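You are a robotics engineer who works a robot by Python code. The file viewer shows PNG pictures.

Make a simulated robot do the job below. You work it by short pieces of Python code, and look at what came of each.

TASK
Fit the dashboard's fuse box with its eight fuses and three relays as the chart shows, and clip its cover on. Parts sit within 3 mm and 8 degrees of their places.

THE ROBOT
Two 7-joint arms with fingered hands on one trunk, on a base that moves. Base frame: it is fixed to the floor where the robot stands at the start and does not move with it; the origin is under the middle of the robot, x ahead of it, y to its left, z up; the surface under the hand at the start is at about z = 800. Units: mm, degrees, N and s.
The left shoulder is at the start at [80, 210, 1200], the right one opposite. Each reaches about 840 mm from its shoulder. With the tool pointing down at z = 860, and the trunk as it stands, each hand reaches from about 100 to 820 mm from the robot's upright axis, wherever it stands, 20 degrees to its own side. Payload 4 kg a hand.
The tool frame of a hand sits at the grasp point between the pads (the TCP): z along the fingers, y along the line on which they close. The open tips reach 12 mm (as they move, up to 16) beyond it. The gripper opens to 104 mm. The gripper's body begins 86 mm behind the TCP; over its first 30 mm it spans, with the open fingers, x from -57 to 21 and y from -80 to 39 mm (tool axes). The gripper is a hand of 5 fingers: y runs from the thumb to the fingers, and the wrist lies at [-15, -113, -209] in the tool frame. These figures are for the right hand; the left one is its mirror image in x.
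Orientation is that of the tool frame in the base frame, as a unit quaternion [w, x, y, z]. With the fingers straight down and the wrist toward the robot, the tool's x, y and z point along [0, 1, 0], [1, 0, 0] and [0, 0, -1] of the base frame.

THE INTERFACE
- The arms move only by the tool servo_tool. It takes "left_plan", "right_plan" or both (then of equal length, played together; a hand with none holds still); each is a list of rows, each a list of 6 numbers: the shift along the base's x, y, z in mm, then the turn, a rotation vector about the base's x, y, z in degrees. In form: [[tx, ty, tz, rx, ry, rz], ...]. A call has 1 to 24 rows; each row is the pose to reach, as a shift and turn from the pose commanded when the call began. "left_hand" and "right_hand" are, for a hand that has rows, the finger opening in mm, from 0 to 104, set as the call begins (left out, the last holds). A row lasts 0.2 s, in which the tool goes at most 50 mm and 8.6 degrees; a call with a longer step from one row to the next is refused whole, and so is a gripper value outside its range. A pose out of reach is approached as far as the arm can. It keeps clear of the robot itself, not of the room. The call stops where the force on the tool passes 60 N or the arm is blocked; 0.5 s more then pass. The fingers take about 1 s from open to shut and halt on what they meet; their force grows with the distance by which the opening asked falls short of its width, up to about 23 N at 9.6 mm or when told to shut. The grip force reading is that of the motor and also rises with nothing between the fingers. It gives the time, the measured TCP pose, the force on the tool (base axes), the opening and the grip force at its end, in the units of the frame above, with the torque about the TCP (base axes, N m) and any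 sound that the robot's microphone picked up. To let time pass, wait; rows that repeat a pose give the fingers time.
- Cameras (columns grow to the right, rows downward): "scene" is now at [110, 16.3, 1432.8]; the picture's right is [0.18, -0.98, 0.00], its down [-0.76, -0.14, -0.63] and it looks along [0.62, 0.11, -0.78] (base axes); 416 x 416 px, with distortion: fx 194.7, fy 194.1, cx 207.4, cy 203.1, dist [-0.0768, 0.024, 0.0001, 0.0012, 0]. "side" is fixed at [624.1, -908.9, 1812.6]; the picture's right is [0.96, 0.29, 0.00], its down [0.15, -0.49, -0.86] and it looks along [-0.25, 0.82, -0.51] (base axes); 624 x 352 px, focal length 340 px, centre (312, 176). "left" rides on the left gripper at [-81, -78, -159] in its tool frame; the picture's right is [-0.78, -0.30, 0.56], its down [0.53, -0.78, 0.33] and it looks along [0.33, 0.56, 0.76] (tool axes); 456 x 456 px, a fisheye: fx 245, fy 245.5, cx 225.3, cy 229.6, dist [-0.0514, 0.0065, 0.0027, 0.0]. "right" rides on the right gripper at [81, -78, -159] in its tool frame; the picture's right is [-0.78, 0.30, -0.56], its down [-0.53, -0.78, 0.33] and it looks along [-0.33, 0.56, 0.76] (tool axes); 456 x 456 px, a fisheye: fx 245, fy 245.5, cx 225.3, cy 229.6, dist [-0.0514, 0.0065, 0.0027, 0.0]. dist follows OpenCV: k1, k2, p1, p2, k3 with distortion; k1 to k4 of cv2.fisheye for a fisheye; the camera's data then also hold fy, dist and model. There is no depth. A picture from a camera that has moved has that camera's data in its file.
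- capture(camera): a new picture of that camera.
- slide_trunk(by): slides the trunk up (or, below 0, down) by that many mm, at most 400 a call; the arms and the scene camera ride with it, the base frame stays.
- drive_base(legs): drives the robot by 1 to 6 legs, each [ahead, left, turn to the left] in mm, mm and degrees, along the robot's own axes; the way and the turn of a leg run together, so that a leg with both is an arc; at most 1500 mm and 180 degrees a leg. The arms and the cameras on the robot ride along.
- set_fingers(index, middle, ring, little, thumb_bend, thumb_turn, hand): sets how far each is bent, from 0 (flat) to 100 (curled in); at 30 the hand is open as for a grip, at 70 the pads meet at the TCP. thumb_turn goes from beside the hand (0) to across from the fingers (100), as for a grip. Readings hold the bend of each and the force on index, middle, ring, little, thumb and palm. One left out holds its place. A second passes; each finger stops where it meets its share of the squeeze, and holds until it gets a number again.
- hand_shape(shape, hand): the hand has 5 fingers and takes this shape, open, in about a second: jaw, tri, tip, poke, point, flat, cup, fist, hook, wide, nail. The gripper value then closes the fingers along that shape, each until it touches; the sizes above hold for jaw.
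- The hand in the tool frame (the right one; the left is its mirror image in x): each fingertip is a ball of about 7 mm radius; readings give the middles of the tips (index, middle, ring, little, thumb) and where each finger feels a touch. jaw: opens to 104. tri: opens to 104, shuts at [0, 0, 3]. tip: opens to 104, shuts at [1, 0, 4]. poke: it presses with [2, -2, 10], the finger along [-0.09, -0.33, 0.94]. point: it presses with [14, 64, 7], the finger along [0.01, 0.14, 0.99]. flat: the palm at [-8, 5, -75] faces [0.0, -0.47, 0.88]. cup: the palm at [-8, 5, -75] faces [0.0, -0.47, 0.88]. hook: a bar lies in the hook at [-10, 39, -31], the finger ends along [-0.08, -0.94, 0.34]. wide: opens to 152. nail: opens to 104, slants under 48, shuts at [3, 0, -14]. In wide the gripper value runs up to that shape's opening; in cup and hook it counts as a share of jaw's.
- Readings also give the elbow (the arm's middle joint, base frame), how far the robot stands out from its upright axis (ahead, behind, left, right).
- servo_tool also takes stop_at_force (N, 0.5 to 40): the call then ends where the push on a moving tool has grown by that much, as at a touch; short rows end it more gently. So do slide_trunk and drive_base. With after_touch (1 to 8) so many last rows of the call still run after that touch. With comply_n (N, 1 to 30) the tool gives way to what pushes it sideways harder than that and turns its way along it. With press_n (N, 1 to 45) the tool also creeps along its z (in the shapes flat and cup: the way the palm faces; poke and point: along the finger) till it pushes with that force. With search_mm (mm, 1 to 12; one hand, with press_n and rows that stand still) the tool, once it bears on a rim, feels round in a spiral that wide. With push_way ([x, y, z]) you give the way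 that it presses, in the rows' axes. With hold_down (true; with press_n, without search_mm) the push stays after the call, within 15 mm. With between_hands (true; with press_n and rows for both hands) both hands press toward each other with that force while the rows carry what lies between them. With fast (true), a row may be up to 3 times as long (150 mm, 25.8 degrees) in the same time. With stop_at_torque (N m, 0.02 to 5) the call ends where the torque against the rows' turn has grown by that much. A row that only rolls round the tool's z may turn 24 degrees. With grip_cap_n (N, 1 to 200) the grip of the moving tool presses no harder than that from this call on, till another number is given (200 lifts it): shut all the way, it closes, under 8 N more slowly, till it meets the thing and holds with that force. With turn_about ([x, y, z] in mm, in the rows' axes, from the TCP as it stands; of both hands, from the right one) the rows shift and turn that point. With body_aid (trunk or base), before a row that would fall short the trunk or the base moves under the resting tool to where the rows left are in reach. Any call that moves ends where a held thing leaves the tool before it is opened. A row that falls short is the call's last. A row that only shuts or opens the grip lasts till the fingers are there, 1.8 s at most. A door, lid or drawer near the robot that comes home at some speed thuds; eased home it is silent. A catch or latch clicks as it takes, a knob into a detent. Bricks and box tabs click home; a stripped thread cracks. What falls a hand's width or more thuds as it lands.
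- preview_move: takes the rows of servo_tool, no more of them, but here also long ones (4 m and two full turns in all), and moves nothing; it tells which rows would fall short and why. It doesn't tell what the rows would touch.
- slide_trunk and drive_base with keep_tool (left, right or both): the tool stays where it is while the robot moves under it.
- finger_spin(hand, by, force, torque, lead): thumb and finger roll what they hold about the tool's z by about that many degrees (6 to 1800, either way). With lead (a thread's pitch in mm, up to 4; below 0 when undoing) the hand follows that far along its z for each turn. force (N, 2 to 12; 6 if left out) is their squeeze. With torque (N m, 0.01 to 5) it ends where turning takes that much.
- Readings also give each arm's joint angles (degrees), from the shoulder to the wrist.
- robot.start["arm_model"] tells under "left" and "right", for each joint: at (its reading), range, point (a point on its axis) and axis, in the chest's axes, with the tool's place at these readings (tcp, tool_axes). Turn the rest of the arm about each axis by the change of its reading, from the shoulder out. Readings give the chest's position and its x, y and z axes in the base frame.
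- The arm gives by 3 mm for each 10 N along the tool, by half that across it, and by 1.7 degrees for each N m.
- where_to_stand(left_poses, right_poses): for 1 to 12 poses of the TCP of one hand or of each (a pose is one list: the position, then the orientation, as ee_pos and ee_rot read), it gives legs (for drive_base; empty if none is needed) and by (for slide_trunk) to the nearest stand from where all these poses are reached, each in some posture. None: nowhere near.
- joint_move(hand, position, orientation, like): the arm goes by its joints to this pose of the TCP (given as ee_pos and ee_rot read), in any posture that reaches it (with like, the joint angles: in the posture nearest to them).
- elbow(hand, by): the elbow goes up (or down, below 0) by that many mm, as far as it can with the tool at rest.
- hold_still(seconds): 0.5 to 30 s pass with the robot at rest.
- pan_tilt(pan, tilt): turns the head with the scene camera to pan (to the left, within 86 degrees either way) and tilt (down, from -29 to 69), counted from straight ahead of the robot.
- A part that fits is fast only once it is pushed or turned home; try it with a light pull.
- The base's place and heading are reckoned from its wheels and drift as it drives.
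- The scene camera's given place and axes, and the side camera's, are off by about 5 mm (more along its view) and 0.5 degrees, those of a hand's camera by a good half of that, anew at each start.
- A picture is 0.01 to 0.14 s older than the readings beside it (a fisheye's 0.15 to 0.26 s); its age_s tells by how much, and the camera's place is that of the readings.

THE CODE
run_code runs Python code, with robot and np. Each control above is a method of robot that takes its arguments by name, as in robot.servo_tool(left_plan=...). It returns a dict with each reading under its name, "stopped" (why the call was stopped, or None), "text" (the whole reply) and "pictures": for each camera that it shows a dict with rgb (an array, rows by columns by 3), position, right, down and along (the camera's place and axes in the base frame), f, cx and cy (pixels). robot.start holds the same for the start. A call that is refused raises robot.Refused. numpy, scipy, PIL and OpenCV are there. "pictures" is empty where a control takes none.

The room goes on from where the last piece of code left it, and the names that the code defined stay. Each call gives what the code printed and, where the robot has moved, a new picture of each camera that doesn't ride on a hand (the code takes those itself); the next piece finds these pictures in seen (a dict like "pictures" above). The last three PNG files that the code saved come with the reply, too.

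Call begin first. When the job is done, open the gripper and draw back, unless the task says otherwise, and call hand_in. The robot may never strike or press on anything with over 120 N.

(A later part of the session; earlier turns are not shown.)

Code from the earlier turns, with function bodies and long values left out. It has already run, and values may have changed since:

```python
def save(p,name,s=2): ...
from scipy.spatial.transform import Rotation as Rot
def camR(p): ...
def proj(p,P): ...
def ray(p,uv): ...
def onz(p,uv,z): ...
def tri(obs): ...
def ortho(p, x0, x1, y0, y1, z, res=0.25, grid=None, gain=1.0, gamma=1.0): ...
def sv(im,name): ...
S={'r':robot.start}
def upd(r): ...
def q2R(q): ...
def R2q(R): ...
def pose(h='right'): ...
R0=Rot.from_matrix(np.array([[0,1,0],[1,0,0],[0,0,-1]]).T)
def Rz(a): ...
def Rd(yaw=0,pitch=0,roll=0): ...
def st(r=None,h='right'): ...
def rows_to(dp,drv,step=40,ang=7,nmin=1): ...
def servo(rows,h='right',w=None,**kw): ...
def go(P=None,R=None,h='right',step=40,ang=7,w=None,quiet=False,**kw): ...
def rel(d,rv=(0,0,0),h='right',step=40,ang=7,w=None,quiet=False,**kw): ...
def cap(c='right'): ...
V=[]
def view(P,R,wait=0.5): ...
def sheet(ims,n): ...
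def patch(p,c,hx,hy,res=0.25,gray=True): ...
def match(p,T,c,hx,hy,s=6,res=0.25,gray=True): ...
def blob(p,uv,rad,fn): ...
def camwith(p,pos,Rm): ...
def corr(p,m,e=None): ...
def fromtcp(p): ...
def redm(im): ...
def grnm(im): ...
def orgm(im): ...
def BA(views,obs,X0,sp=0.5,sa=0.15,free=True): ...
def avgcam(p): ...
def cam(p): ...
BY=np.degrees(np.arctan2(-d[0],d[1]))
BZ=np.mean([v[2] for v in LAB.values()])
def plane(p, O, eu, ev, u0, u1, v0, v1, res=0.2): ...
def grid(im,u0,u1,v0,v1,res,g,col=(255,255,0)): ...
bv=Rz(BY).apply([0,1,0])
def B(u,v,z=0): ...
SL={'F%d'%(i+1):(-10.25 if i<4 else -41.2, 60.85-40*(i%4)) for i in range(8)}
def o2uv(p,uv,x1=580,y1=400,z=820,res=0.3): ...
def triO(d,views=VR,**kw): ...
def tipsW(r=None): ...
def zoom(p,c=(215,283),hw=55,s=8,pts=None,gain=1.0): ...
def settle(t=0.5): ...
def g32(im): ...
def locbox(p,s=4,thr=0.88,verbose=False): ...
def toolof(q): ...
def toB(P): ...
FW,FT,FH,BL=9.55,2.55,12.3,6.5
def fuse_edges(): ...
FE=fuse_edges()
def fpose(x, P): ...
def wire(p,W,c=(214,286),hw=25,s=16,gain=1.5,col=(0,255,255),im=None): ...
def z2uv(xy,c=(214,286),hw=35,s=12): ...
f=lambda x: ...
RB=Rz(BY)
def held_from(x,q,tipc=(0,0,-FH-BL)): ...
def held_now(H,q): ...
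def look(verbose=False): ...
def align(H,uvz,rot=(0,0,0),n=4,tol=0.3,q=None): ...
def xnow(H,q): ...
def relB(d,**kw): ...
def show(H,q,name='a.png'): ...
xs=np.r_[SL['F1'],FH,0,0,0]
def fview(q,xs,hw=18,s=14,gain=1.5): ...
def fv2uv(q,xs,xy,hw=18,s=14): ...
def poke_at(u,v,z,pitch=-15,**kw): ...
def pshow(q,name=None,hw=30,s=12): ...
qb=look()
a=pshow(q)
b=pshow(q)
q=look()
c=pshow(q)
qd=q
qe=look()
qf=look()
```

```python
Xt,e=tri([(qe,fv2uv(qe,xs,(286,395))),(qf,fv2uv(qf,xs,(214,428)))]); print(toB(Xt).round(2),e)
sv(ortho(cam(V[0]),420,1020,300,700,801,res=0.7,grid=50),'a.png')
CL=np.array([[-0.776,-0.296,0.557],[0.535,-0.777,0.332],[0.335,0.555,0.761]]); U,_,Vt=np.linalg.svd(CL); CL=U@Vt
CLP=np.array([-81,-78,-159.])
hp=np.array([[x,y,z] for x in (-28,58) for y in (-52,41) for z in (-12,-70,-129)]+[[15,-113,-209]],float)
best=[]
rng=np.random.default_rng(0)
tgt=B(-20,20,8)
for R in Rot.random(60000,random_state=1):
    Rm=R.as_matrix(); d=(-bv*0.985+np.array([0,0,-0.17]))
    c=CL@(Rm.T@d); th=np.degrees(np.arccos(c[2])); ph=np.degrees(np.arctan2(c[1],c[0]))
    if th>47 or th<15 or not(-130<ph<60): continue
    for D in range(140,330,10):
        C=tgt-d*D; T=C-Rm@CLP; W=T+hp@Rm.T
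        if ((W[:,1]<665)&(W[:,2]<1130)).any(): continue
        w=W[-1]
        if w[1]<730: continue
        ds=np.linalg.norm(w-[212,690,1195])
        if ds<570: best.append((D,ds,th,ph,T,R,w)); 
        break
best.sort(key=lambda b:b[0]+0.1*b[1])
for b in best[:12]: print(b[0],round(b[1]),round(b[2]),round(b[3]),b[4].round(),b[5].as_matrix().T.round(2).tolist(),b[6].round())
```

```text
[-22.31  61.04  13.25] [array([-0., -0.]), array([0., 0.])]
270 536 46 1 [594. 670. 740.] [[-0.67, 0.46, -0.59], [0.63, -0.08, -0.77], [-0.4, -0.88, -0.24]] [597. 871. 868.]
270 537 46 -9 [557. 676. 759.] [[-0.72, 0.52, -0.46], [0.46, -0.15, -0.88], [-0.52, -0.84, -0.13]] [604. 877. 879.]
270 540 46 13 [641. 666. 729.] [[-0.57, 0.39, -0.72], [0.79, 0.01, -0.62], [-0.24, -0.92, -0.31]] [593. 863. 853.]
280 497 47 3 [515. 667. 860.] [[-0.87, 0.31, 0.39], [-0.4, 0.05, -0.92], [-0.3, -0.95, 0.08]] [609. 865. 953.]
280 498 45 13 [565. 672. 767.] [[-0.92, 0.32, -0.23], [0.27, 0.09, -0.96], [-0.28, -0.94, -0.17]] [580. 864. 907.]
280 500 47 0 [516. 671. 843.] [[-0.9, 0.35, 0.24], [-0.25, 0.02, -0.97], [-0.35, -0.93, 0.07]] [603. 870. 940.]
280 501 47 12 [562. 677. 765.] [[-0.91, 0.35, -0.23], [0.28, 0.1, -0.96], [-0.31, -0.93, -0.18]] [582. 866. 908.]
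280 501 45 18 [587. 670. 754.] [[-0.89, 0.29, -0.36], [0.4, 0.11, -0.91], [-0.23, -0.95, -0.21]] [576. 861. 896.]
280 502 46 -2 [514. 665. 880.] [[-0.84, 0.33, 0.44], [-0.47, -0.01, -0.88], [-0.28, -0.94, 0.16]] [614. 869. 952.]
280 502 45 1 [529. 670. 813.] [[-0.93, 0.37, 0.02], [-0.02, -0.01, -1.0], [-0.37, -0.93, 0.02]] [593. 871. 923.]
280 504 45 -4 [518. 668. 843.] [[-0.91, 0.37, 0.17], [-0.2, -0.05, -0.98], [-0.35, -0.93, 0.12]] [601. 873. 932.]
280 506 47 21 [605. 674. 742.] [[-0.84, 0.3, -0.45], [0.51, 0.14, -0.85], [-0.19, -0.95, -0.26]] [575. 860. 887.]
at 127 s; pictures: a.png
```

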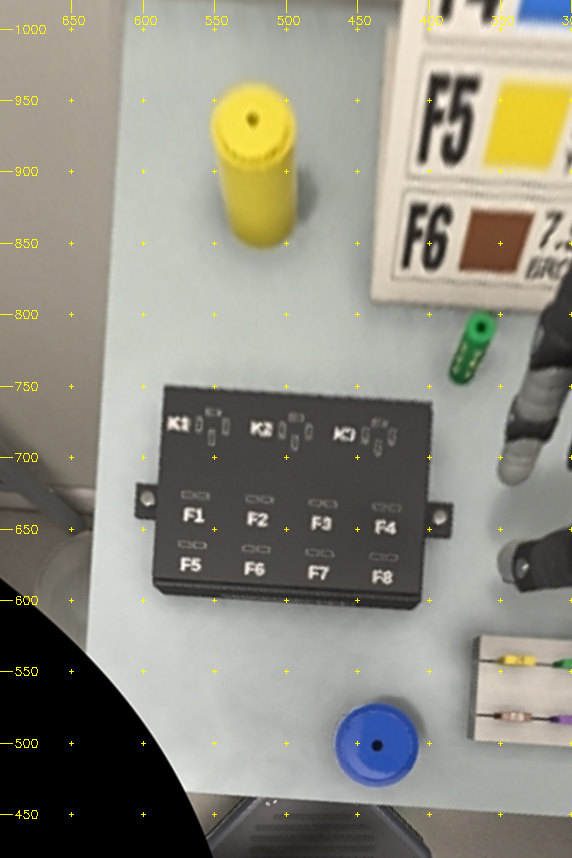

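```python
best=[]
for R in Rot.random(150000,random_state=2):
    Rm=R.as_matrix(); d=(-bv*0.975+np.array([0,0,-0.22]))
    c=CL@(Rm.T@d)
    if c[2]<0.70 or c[2]>0.9: continue
    th=np.degrees(np.arccos(c[2])); ph=np.degrees(np.arctan2(c[1],c[0]))
    if not(-130<ph<60): continue
    for D in range(160,280,10):
        C=tgt-d*D; T=C-Rm@CLP; W=T+hp@Rm.T
        ok=(W[:,1]>700)|((W[:,2]>835)&(W[:,0]<590)&(W[:,1]>540)&(W[:,2]<965))
        if not ok.all(): continue
        w=W[-1]
        if w[1]<760: continue
        ds=np.linalg.norm(w-[212,690,1195])
        if ds<570: best.append((D,ds,th,ph,T,R,w))
        break
best.sort(key=lambda b:b[0]+0.05*b[1])
pL,RL=pose('left')
for b in best[:8]:
    pv=robot.preview_move(left_plan=[list(map(float,np.r_[b[4]-pL,(b[5]*RL.inv()).as_rotvec(degrees=True)]))])
    print(b[0],round(b[1]),round(b[2]),round(b[3]),b[4].round(),b[5].as_matrix().T.round(2).tolist(),b[6].round(),pv['text'][:230].split('left fingertips')[0])
```

```text
220 475 45 8 [519. 594. 887.] [[-0.73, 0.16, 0.66], [-0.65, 0.11, -0.75], [-0.19, -0.98, 0.03]] [622. 789. 976.] left hand would fall short: row 1 (row 1: joint 1, 2, 6 at its end (1 is at the shoulder); short by 198.0 mm and 100.0 degrees; another posture of the arm reaches the last pose; with body_aid the robot looks for a place from which
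240 498 40 -35 [519. 616. 907.] [[-0.91, 0.38, 0.18], [-0.32, -0.35, -0.88], [-0.28, -0.86, 0.44]] [599. 839. 918.] left hand would fall short: row 1 (row 1: joint 1, 2 at its end (1 is at the shoulder); short by 134.0 mm and 73.0 degrees; another posture of the arm reaches the last pose; with body_aid the robot looks for a place from which the
240 500 42 -33 [515. 620. 908.] [[-0.89, 0.41, 0.2], [-0.35, -0.32, -0.88], [-0.29, -0.86, 0.42]] [602. 841. 921.] left hand would fall short: row 1 (row 1: joint 1, 2 at its end (1 is at the shoulder); short by 136.0 mm and 74.0 degrees; another posture of the arm reaches the last pose; with body_aid the robot looks for a place from which the
250 491 36 -33 [531. 614. 910.] [[-0.93, 0.3, 0.22], [-0.33, -0.34, -0.88], [-0.19, -0.89, 0.42]] [593. 843. 926.] left hand would fall short: row 1 (row 1: joint 1, 2 at its end (1 is at the shoulder); short by 136.0 mm and 74.0 degrees; another posture of the arm reaches the last pose; with body_aid the robot looks for a place from which the
250 499 39 -37 [524. 621. 914.] [[-0.92, 0.36, 0.17], [-0.31, -0.38, -0.87], [-0.25, -0.85, 0.46]] [597. 848. 919.] left hand would fall short: row 1 (row 1: joint 1, 2 at its end (1 is at the shoulder); short by 130.0 mm and 73.0 degrees; another posture of the arm reaches the last pose; with body_aid the robot looks for a place from which the
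250 504 39 -42 [523. 622. 913.] [[-0.93, 0.37, 0.1], [-0.26, -0.43, -0.86], [-0.27, -0.83, 0.49]] [596. 849. 910.] left hand would fall short: row 1 (row 1: joint 1, 2 at its end (1 is at the shoulder); short by 124.0 mm and 69.0 degrees; another posture of the arm reaches the last pose; with body_aid the robot looks for a place from which the
250 522 44 -50 [508. 639. 911.] [[-0.89, 0.46, -0.04], [-0.22, -0.49, -0.84], [-0.41, -0.74, 0.54]] [605. 856. 893.] left hand would fall short: row 1 (row 1: joint 1, 2 at its end (1 is at the shoulder); short by 110.0 mm and 64.0 degrees; another posture of the arm reaches the last pose; with body_aid the robot looks for a place from which the
260 489 36 -27 [533. 622. 906.] [[-0.92, 0.28, 0.26], [-0.34, -0.29, -0.89], [-0.18, -0.91, 0.37]] [594. 850. 935.] left hand would fall short: row 1 (row 1: joint 1, 2 at its end (1 is at the shoulder); short by 134.0 mm and 74.0 degrees; another posture of the arm reaches the last pose; with body_aid the robot looks for a place from which the
at 127 s; pictures: scene, side
```

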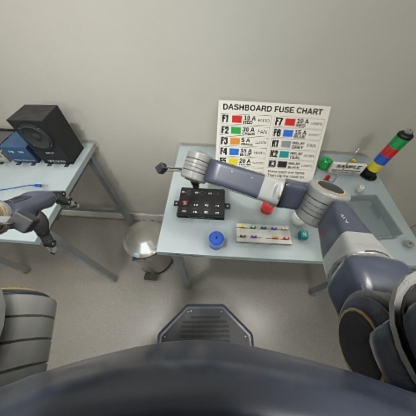

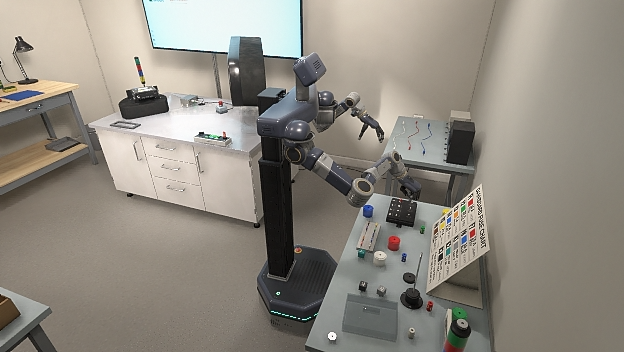

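```python
upd(robot.hand_shape(shape='tip',hand='right')); r=servo([[0]*6]*4,w=16); print(r['right_fingertips'],r['right_gripper_width'])
HT=(np.array([0,0,3.4]),R0.inv()*Rot.identity())   # middle between the tips
q=align(HT,(-19,61,34),n=2,tol=0.7)
def tshow(q,name=None,hw=35,s=11,c=(216,284),extra=None):
    T,Rt=toolof(q); tp=T+Rt.apply(np.array(S['r']['right_fingertips'])[[0,4]]); print('tips',toB(tp).round(1).tolist(),'F',S['r'].get('right_mean force'),np.array(S['r']['right_finger forces'])[[0,4]],'w',S['r']['right_gripper_width'])
    im=zoom(q,c,hw,s,pts=tp if extra is None else np.vstack([tp,extra]),gain=1.4)
    if name: sv(im,name)
    return im
a=tshow(q)
q=align(HT,(-19,61,22),n=1,tol=0.7,q=q); b=tshow(q)
sv(np.hstack([a,b]),'a.png')
```

```text
[[1.5, 14.9, 3.9], [-8.7, -4.4, -47.2], [-24.6, -6.8, -55.3], [-37.0, -7.7, -61.0], [0.2, -16.5, 2.8]] 14.5
 tip [24.26 15.41 46.65] rot [ 0.1 -0.3  0.1] n 9 F [-0.23, -0.08, -0.09]
 tip [-19.23  60.64  35.45] rot [ 0.1 -0.2  0.1] n 6 F [-0.13, 0.43, 0.23]
 tip [-18.35  60.61  33.51] rot [ 0.1 -0.3  0.1] n 6 F [0.22, 0.04, -0.3]
tips [[-3.4, 62.1, 33.1], [-34.8, 60.8, 34.0]] F [0.22, 0.04, -0.3] [0.1 0. ] w 14.2
 tip [-18.35  60.61  33.51] rot [ 0.1 -0.3  0.1] n 6 F [0.22, 0.04, -0.3]
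 tip [-19.2   61.69  21.93] rot [ 0.1 -0.3  0.1] n 6 F [0.5, 0.06, 0.25]
tips [[-4.3, 63.2, 21.5], [-35.7, 61.9, 22.5]] F [0.5, 0.06, 0.25] [0. 0.] w 14.2
at 135 s; pictures: scene, side, a.png
```

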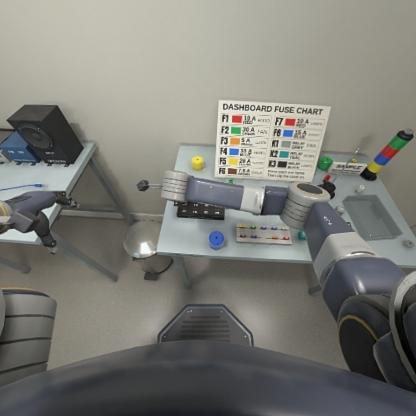

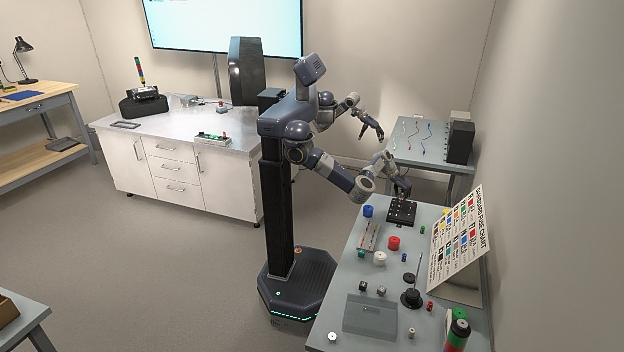

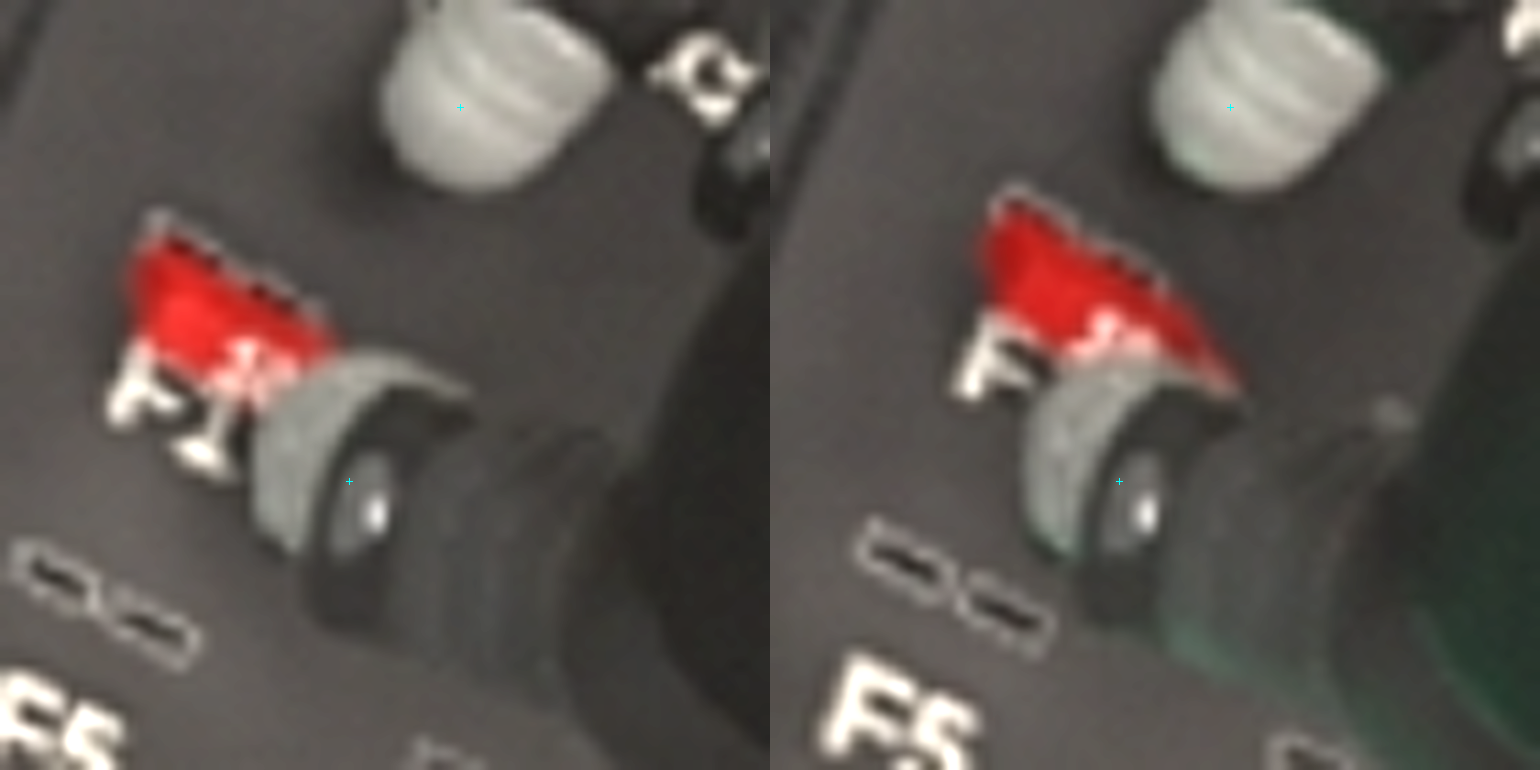

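```python
relB([0,-0.8,-8],step=2); q=look(); a=tshow(q)
T,Rt=toolof(q); m=toB(T+Rt.apply(HT[0])); print(m)
relB([0,0,9.0-m[2]],step=1,stop_at_force=2); q=look(); b=tshow(q)
relB([5,0,1],step=0.6); q=look(); c=tshow(q)
sv(np.hstack([b,c]),'a.png')
```

```text
t 136.5 pos [649.1 555.2 849. ] ypr [-3.7 -0.2  0.1] F [-0.4, -0.5, -0.1] w 14.2 ff 0.0 stop None ["right joints allow a turn about the tool's z of: [90.0, -140.0]"]
tips [[-4.4, 62.7, 13.1], [-35.8, 61.4, 14.1]] F [-0.12, 0.53, 0.01] [0. 0.] w 14.2
[-19.25452742  61.17603016  13.57667331]
t 138.4 pos [650.  555.1 843.9] ypr [-3.7 -0.2  0.1] F [-0.3, 0.8, -0.9] w 14.2 ff 0.0 stop None ["right joints allow a turn about the tool's z of: [90.0, -140.0]"]
tips [[-3.9, 62.6, 8.9], [-35.3, 61.2, 9.8]] F [0.4, -0.24, -0.15] [0. 0.] w 14.2
t 140.8 pos [654.5 555.  844.7] ypr [-3.7 -0.2  0.1] F [0.2, -0.9, -0.4] w 14.2 ff 0.1 stop None ["right joints allow a turn about the tool's z of: [80.0, -140.0]"]
tips [[0.9, 62.2, 9.9], [-30.5, 60.9, 10.9]] F [-0.4, -0.14, -0.13] [0.1 0. ] w 14.2
at 142 s; pictures: scene, side, a.png
```

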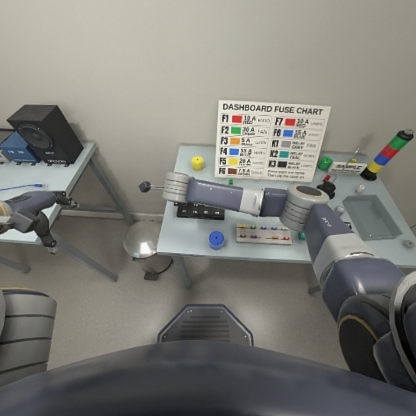

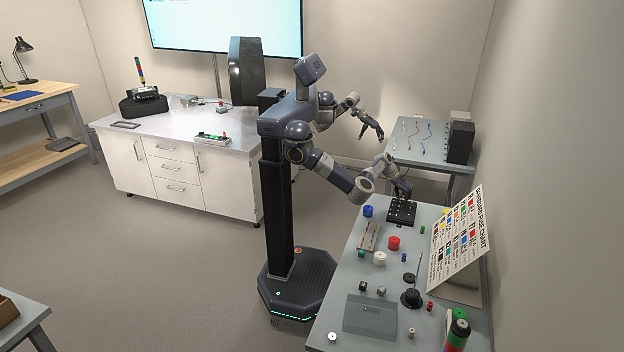

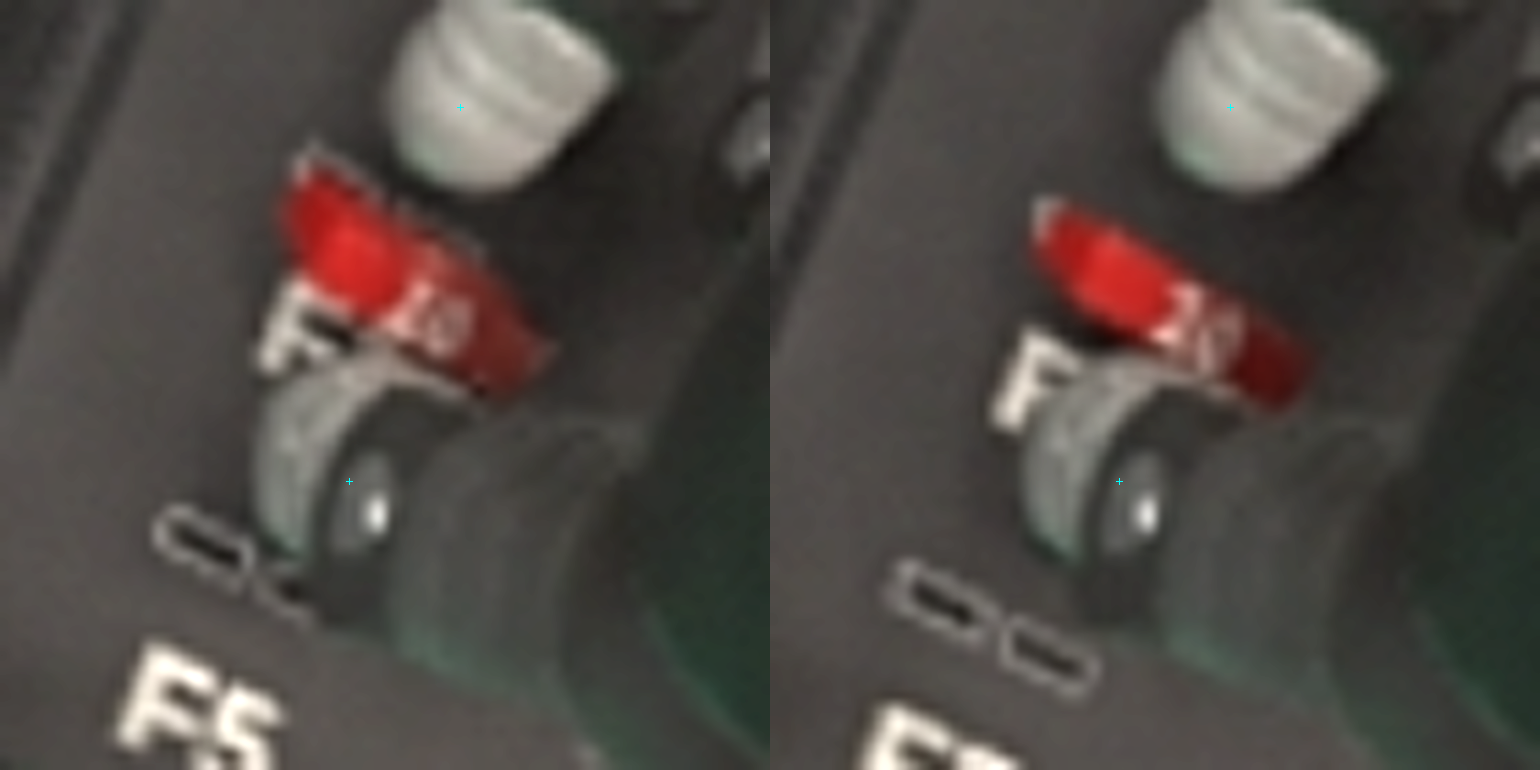

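```python
def lean(q,xy,slot='F1',hw=35,s=11,c=(216,284)):
    uv=z2uv(xy,c,hw,s); out=[]
    for z in np.arange(10,20.1,1):
        P=toB(onz(q,uv,BZ+z)); out.append((z,round(P[0],1),round(P[1],1),round(np.hypot(P[0]-SL[slot][0],z),1)))
    print([tuple(map(float,o)) for o in out])
lean(q,(427,325))
relB([4.5,0,2],step=0.6); q=look(); b=tshow(q)
relB([3,0,0.7],step=0.6); q=look(); c=tshow(q)
sv(np.hstack([b,c]),'a.png')
```

```text
[(10.0, -16.3, 58.7, 11.7), (11.0, -16.8, 59.2, 12.8), (12.0, -17.2, 59.7, 13.9), (13.0, -17.7, 60.2, 15.0), (14.0, -18.2, 60.7, 16.1), (15.0, -18.7, 61.2, 17.2), (16.0, -19.2, 61.7, 18.3), (17.0, -19.6, 62.2, 19.4), (18.0, -20.1, 62.7, 20.5), (19.0, -20.6, 63.2, 21.6), (20.0, -21.1, 63.7, 22.7)]
t 143.8 pos [659.  553.9 846.2] ypr [-3.7 -0.2  0.1] F [-0.4, 0.8, -1.2] w 14.2 ff 0.1 stop None ["right joints allow a turn about the tool's z of: [80.0, -140.0]"]
tips [[5.3, 63.0, 11.9], [-26.1, 61.7, 12.9]] F [0.41, -0.03, 0.1] [0.  0.1] w 14.2
t 145.8 pos [662.2 553.5 846.7] ypr [-3.7 -0.2  0.1] F [-0.4, -0.1, -0.1] w 14.2 ff 0.0 stop None ["right joints allow a turn about the tool's z of: [80.0, -140.0]"]
tips [[8.9, 61.9, 12.6], [-22.5, 60.6, 13.5]] F [-0.15, -0.31, 0.49] [0.  0.1] w 14.2
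at 146 s; pictures: scene, side, a.png
```

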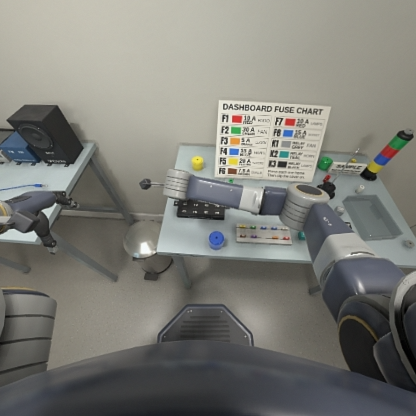

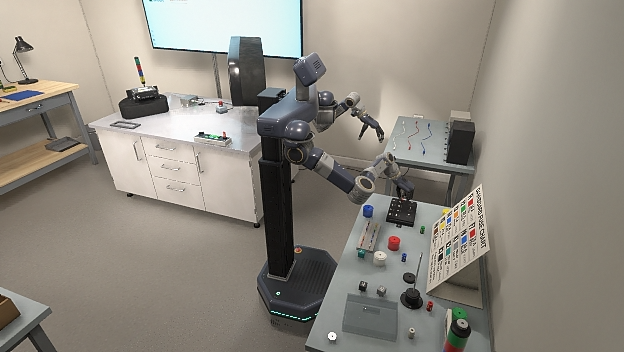

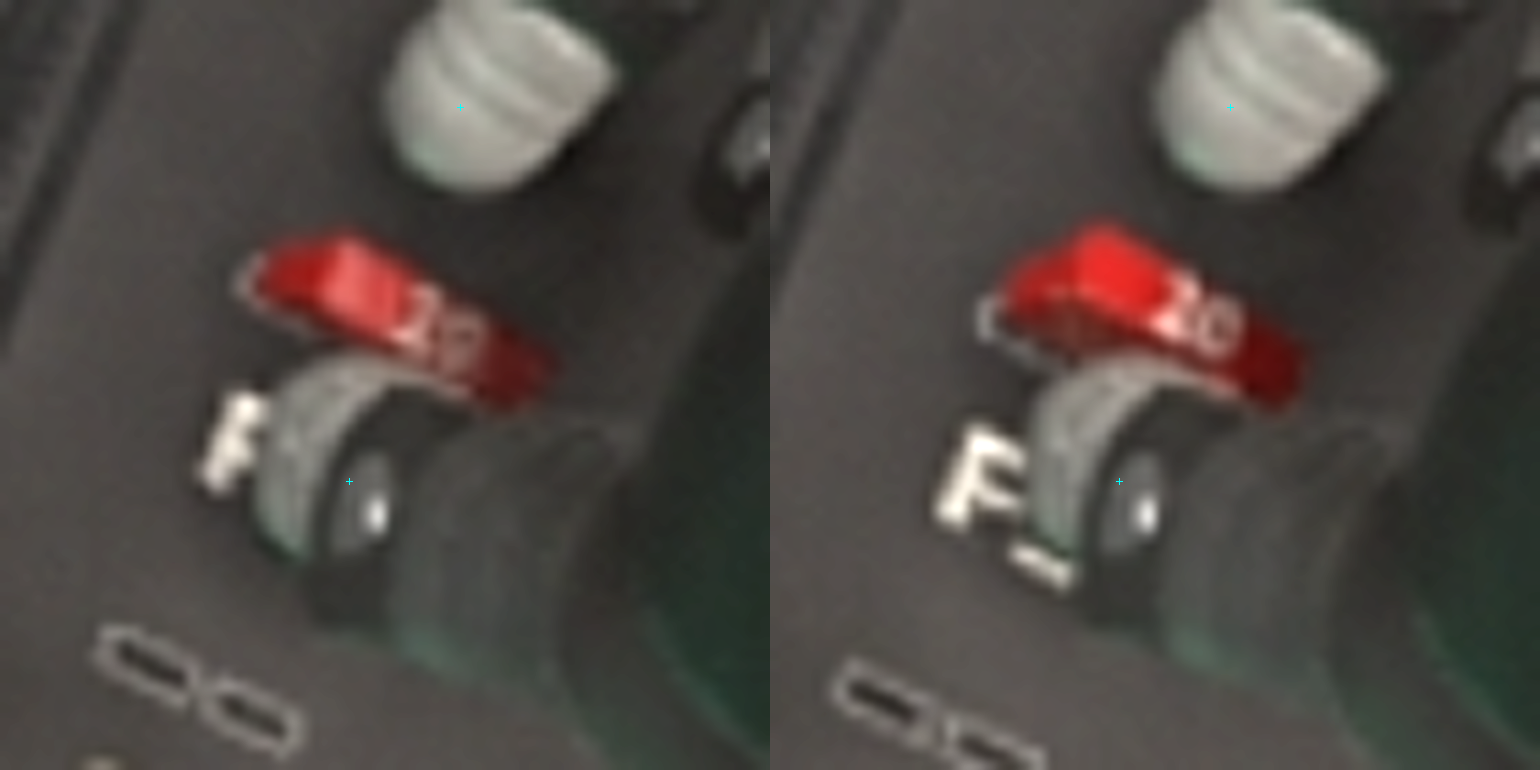

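```python
lean(q,(427,315))
T,Rt=toolof(q); print(toB(T))
relB([-2.5,0,0],step=0.7); r=servo([[0]*6]*3,w=11,grip_cap_n=5); q=look(); a=tshow(q)
T,Rt=toolof(q); print(toB(T))
sv(a,'a.png')
```

```text
[(10.0, -6.3, 57.4, 10.8), (11.0, -6.8, 57.9, 11.5), (12.0, -7.3, 58.4, 12.4), (13.0, -7.7, 58.9, 13.2), (14.0, -8.2, 59.4, 14.1), (15.0, -8.7, 59.9, 15.1), (16.0, -9.2, 60.4, 16.0), (17.0, -9.7, 60.9, 17.0), (18.0, -10.2, 61.4, 18.0), (19.0, -10.7, 61.9, 19.0), (20.0, -11.1, 62.4, 20.0)]
[-5.98970697 60.41618982 16.39689035]
t 147.2 pos [659.4 554.1 847.7] ypr [-3.7 -0.2  0.1] F [-0.5, -0.2, -0.4] w 14.2 ff 0.0 stop None ["right joints allow a turn about the tool's z of: [80.0, -140.0]"]
tips [[-0.6, 61.3, 12.3], [-20.3, 61.3, 13.3]] F [-0.01, -0.01, -0.3] [0.3 0.3] w 7.5
[-9.37231343 60.80490441 16.1810379 ]
at 149 s; pictures: scene, side, a.png
```

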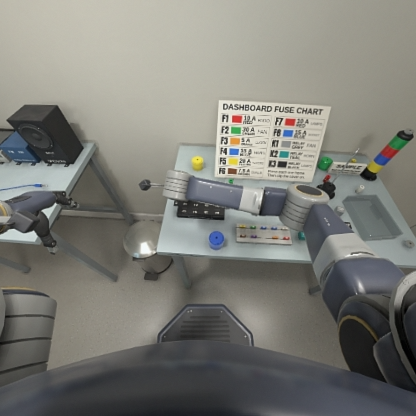

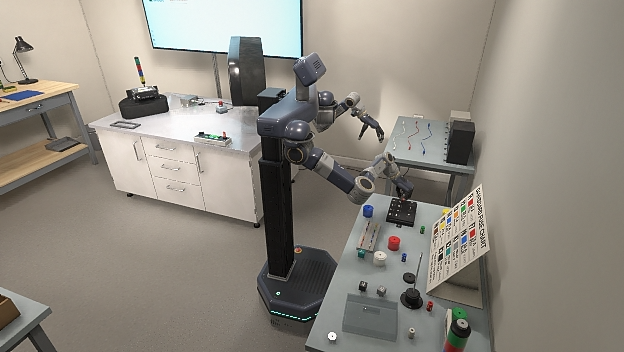

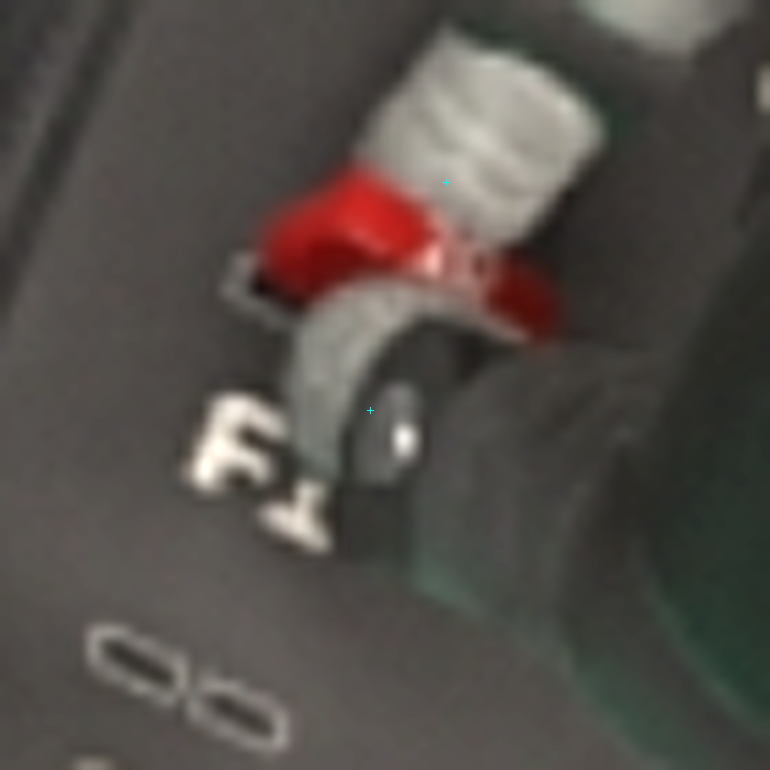

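```python
lean(q,(455,258))
relB([-2.2,0,0],step=0.7); q=look(); a=tshow(q); T,Rt=toolof(q); print(toB(T)); lean(q,(455,258))
sv(a,'a.png')
```

```text
[(10.0, -4.5, 57.3, 11.6), (11.0, -5.0, 57.8, 12.2), (12.0, -5.5, 58.3, 12.9), (13.0, -6.0, 58.8, 13.7), (14.0, -6.5, 59.3, 14.5), (15.0, -7.0, 59.8, 15.3), (16.0, -7.6, 60.3, 16.2), (17.0, -8.1, 60.8, 17.1), (18.0, -8.6, 61.3, 18.1), (19.0, -9.1, 61.8, 19.0), (20.0, -9.6, 62.3, 20.0)]
t 149.8 pos [659.1 553.5 847.8] ypr [-3.7 -0.2  0.1] F [0.8, -0.5, -0.1] w 13.8 ff 0.1 stop stopped in row 3 (right hand): the held thing left the tool; the commanded pose is now the measured one ["right joints allow a turn about the tool's z of: [80.0, -140.0]", 'stopped in row 3 (right hand): the held thing left the tool; the commanded pose is now the measured one']
tips [[4.0, 61.6, 12.6], [-23.7, 60.6, 12.8]] F [-0.18, 0.2, -0.28] [0.1 0.1] w 13.8
[-9.31999298 60.81026421 16.22970607]
[(10.0, -4.4, 57.3, 11.6), (11.0, -4.9, 57.8, 12.2), (12.0, -5.4, 58.3, 12.9), (13.0, -5.9, 58.8, 13.7), (14.0, -6.4, 59.3, 14.5), (15.0, -7.0, 59.8, 15.4), (16.0, -7.5, 60.3, 16.2), (17.0, -8.0, 60.8, 17.1), (18.0, -8.5, 61.3, 18.1), (19.0, -9.0, 61.8, 19.0), (20.0, -9.5, 62.3, 20.0)]
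at 150 s; pictures: scene, side, a.png
```

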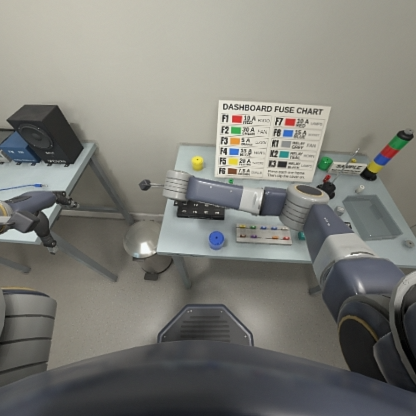

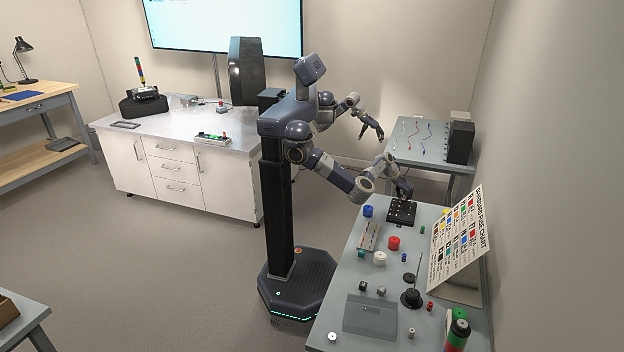

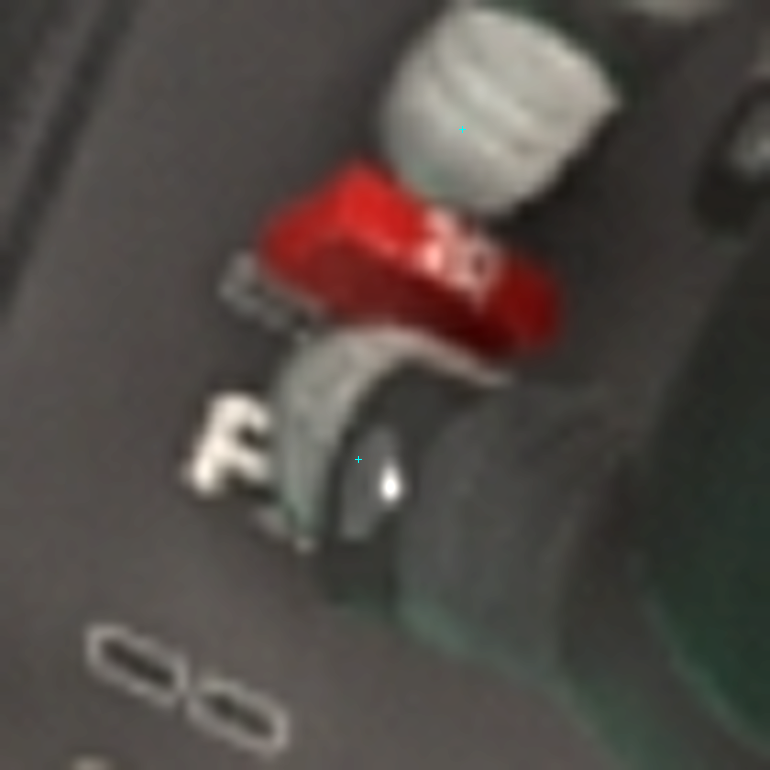

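```python
q=align(HT,(-11.5,60.6,13.6),n=3,tol=0.45,q=q)
r=servo([[0]*6]*5,w=0,grip_cap_n=20); st(); q=look(); a=tshow(q); T,Rt=toolof(q); print(toB(T))
sv(a,'a.png')
```

```text
tip [-9.31 60.82 12.83] rot [ 0.1 -0.3  0.1] n 7 F [-0.18, 0.2, -0.28]
 tip [-11.61  60.42  13.08] rot [ 0.1 -0.3  0.1] n 7 F [-0.08, 0.02, -0.33]
t 153.7 pos [656.7 554.2 848.5] ypr [-3.8 -0.3  0.2] F [2.2, 0.0, 0.0] w 3.5 ff 20.3 stop None ["right joints allow a turn about the tool's z of: [80.0, -140.0]"]
tips [[-4.1, 60.9, 14.2], [-17.3, 60.4, 14.7]] F [2.63, 0.32, 0.29] [18.6 16.6] w 3.5
[-10.99909301  60.55659948  16.73063806]
at 154 s; pictures: scene, side, a.png
```

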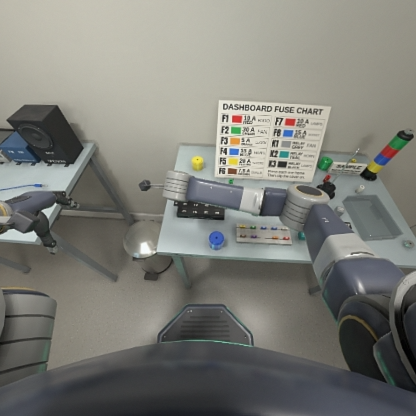

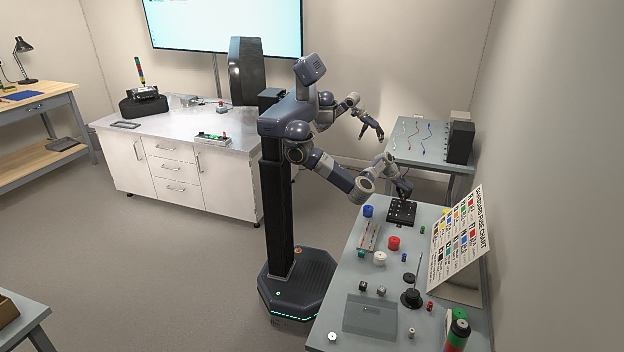

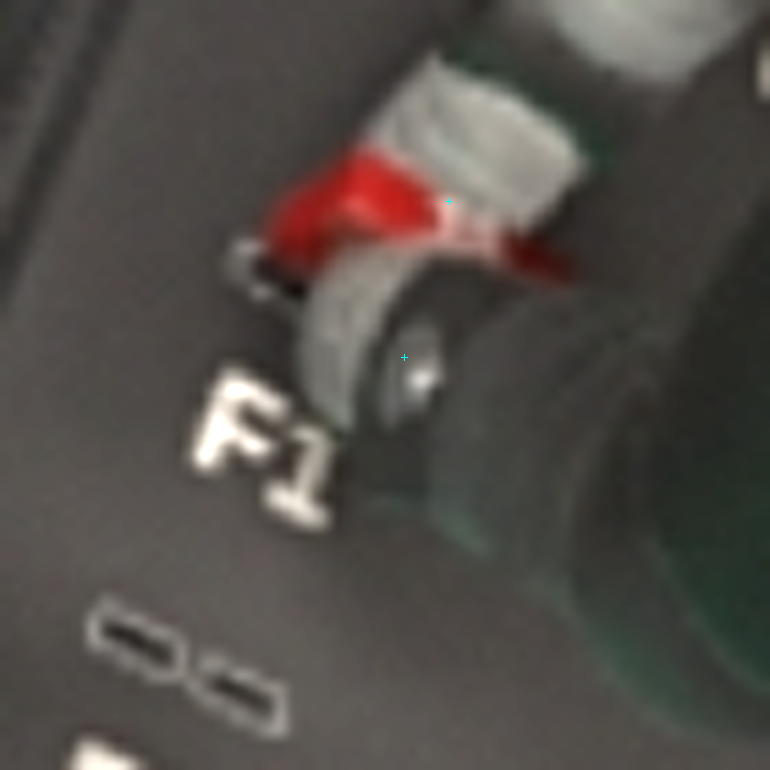

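```python
lean(q,(468,238))
def turnB(q,pivot,rv,d=(0,0,0),ang=2,**kw):
    T,Rt=toolof(q); rvw=RB.apply(rv); dw=RB.apply(d)
    r=servo(rows_to(dw,rvw,step=1.5,ang=ang),turn_about=[float(t) for t in (B(*pivot)-T)],**kw); st(r); return r
turnB(q,(-10.25,60.85,-1),(0,-10,0),d=(0.8,0,0)); q=look(); a=tshow(q); T,Rt=toolof(q); print(toB(T))
sv(a,'a.png')
```

```text
[(10.0, -3.7, 56.3, 11.9), (11.0, -4.3, 56.8, 12.5), (12.0, -4.8, 57.3, 13.2), (13.0, -5.3, 57.8, 13.9), (14.0, -5.9, 58.3, 14.7), (15.0, -6.4, 58.8, 15.5), (16.0, -6.9, 59.3, 16.3), (17.0, -7.4, 59.8, 17.2), (18.0, -8.0, 60.3, 18.1), (19.0, -8.5, 60.8, 19.1), (20.0, -9.0, 61.3, 20.0)]
t 155.7 pos [655.  553.  848.9] ypr [ -3.6 -10.4   0.2] F [-1.1, -0.4, 0.6] w 3.0 ff 20.7 stop None ["right joints allow a turn about the tool's z of: [100.0, -70.0]"]
tips [[-7.9, 61.7, 14.7], [-20.0, 60.2, 12.8]] F [0.08, 0.04, -0.06] [17.9 18. ] w 3.3
[-14.49929629  60.08520701  16.52167304]
at 156 s; pictures: scene, side, a.png
```

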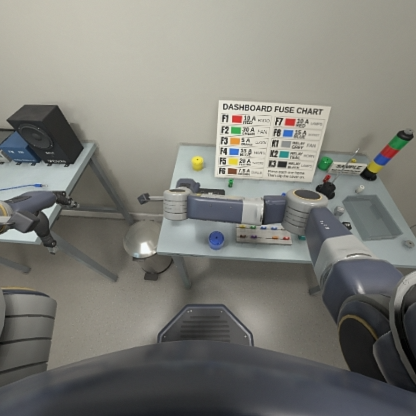

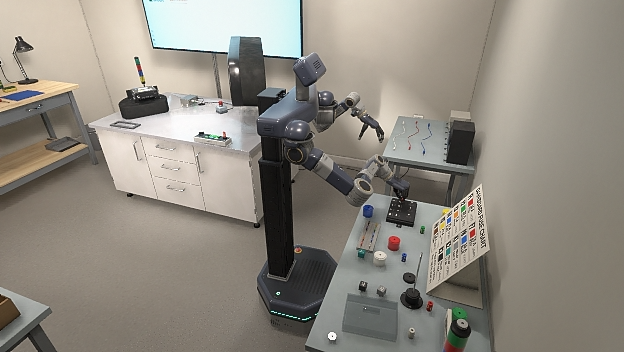

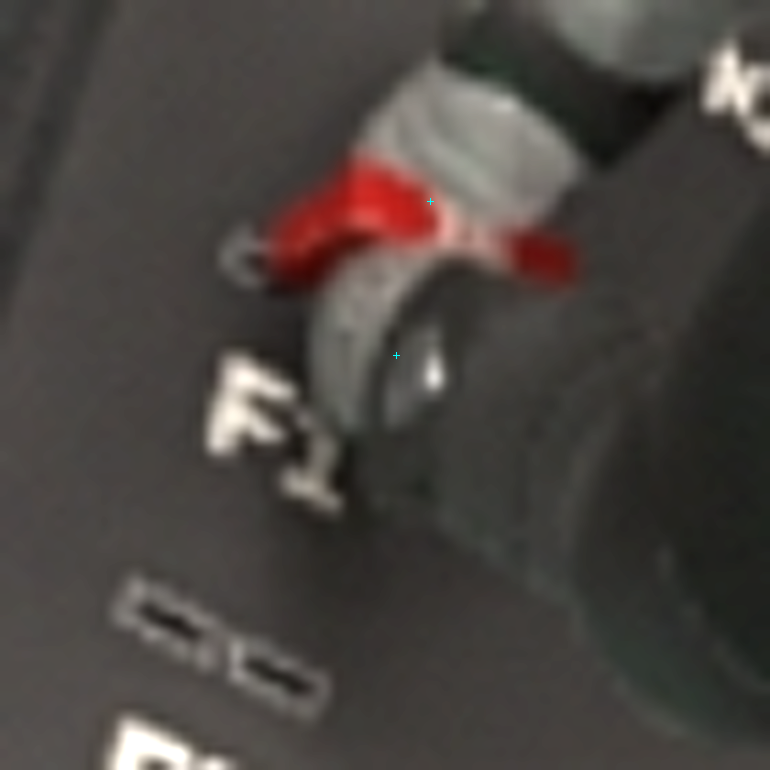

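```python
def corners(q,L,Rr,zs=(16,17.5,19),hw=35,s=11,c=(216,284)):
    for z in zs:
        a=toB(onz(q,z2uv(L,c,hw,s),BZ+z)); b=toB(onz(q,z2uv(Rr,c,hw,s),BZ+z)); m=(a+b)/2
        print(z,'top centre',round(m[0]-FT,2),round(m[1],2),'len',round(np.linalg.norm(a-b),1),'yaw',round(np.degrees(np.arctan2(b[0]-a[0],a[1]-b[1])),1))
corners(q,(360,152),(586,262))
corners(qb,(240,108),(478,255),c=proj(qb,fpose(xs,[0,0,-6]))[0],hw=18,s=14,zs=(16.35,))
sv(np.hstack([zoom(q,(214,286),25,16,gain=1.5),wire(q,fpose(np.r_[SL['F1'],17.5,0,0,0],FE))]),'a.png')
```

```text
16 top centre -9.76 58.53 len 21.1 yaw 6.4
17.5 top centre -10.96 59.38 len 20.8 yaw 6.4
19 top centre -12.16 60.23 len 20.6 yaw 6.4
16.35 top centre -11.65 60.93 len 18.5 yaw -2.0
at 156 s; pictures: a.png
```

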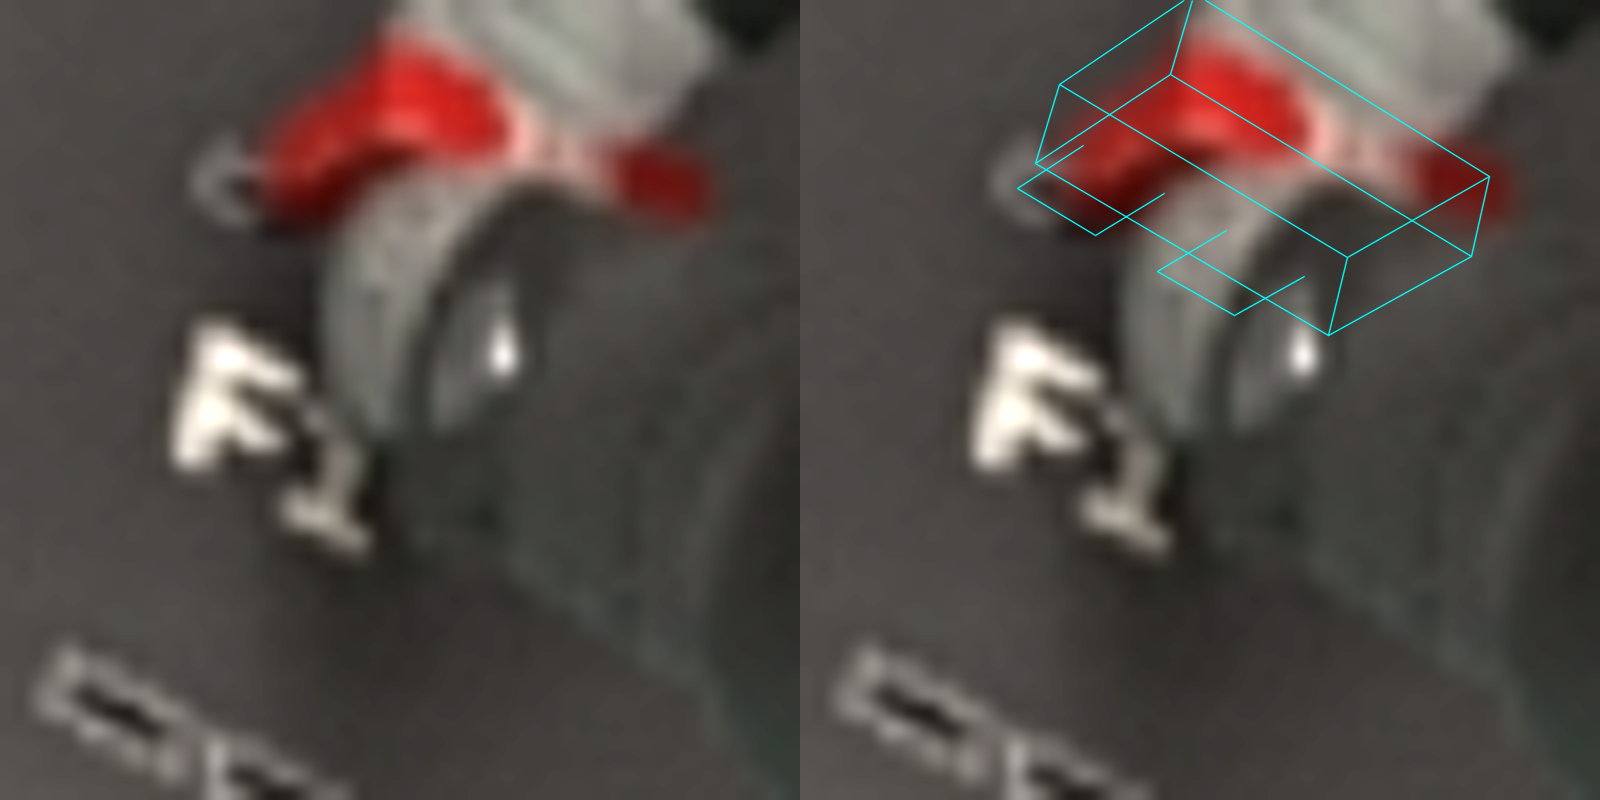

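```python
turnB(q,(-11,59.5,8),(0,0,-5),d=(0.9,1.2,0)); q=look(); tshow(q); T,Rt=toolof(q); print(toB(T))
def pair(q,x): return np.hstack([zoom(q,(216,284),25,16,gain=1.5),wire(q,fpose(x,FE),c=(216,284))])
sv(pair(q,np.r_[SL['F1'],17.5,0,0,0]),'a.png')
relB([0,0,-5],step=0.5,stop_at_force=6); q=look(); tshow(q); T,Rt=toolof(q); print(toB(T))
sv(pair(q,np.r_[SL['F1'],17,0,0,0]),'b.png')
```

```text
t 157.0 pos [655.  555.2 847.6] ypr [ -8.8 -10.2   0.1] F [0.3, -1.2, 0.1] w 3.3 ff 19.4 stop None ["right joints allow a turn about the tool's z of: [90.0, -80.0]"]
tips [[-6.6, 63.2, 15.0], [-18.9, 62.8, 13.1]] F [-0.51, 0.02, -0.46] [18.  18.1] w 3.3
[-13.36379147  62.17311302  16.82311718]
t 159.8 pos [655.9 555.1 845.6] ypr [ -8.8 -10.3  -0. ] F [-0.2, -1.1, 4.6] w 3.4 ff 20.1 stop None ["right joints allow a turn about the tool's z of: [90.0, -80.0]"]
tips [[-6.0, 62.7, 12.0], [-18.2, 62.3, 10.1]] F [-0.05, -0.75, 5.26] [19.2 19.1] w 3.4
[-12.74511236  61.66102053  13.81912283]
at 160 s; pictures: scene, side, a.png, b.png
```

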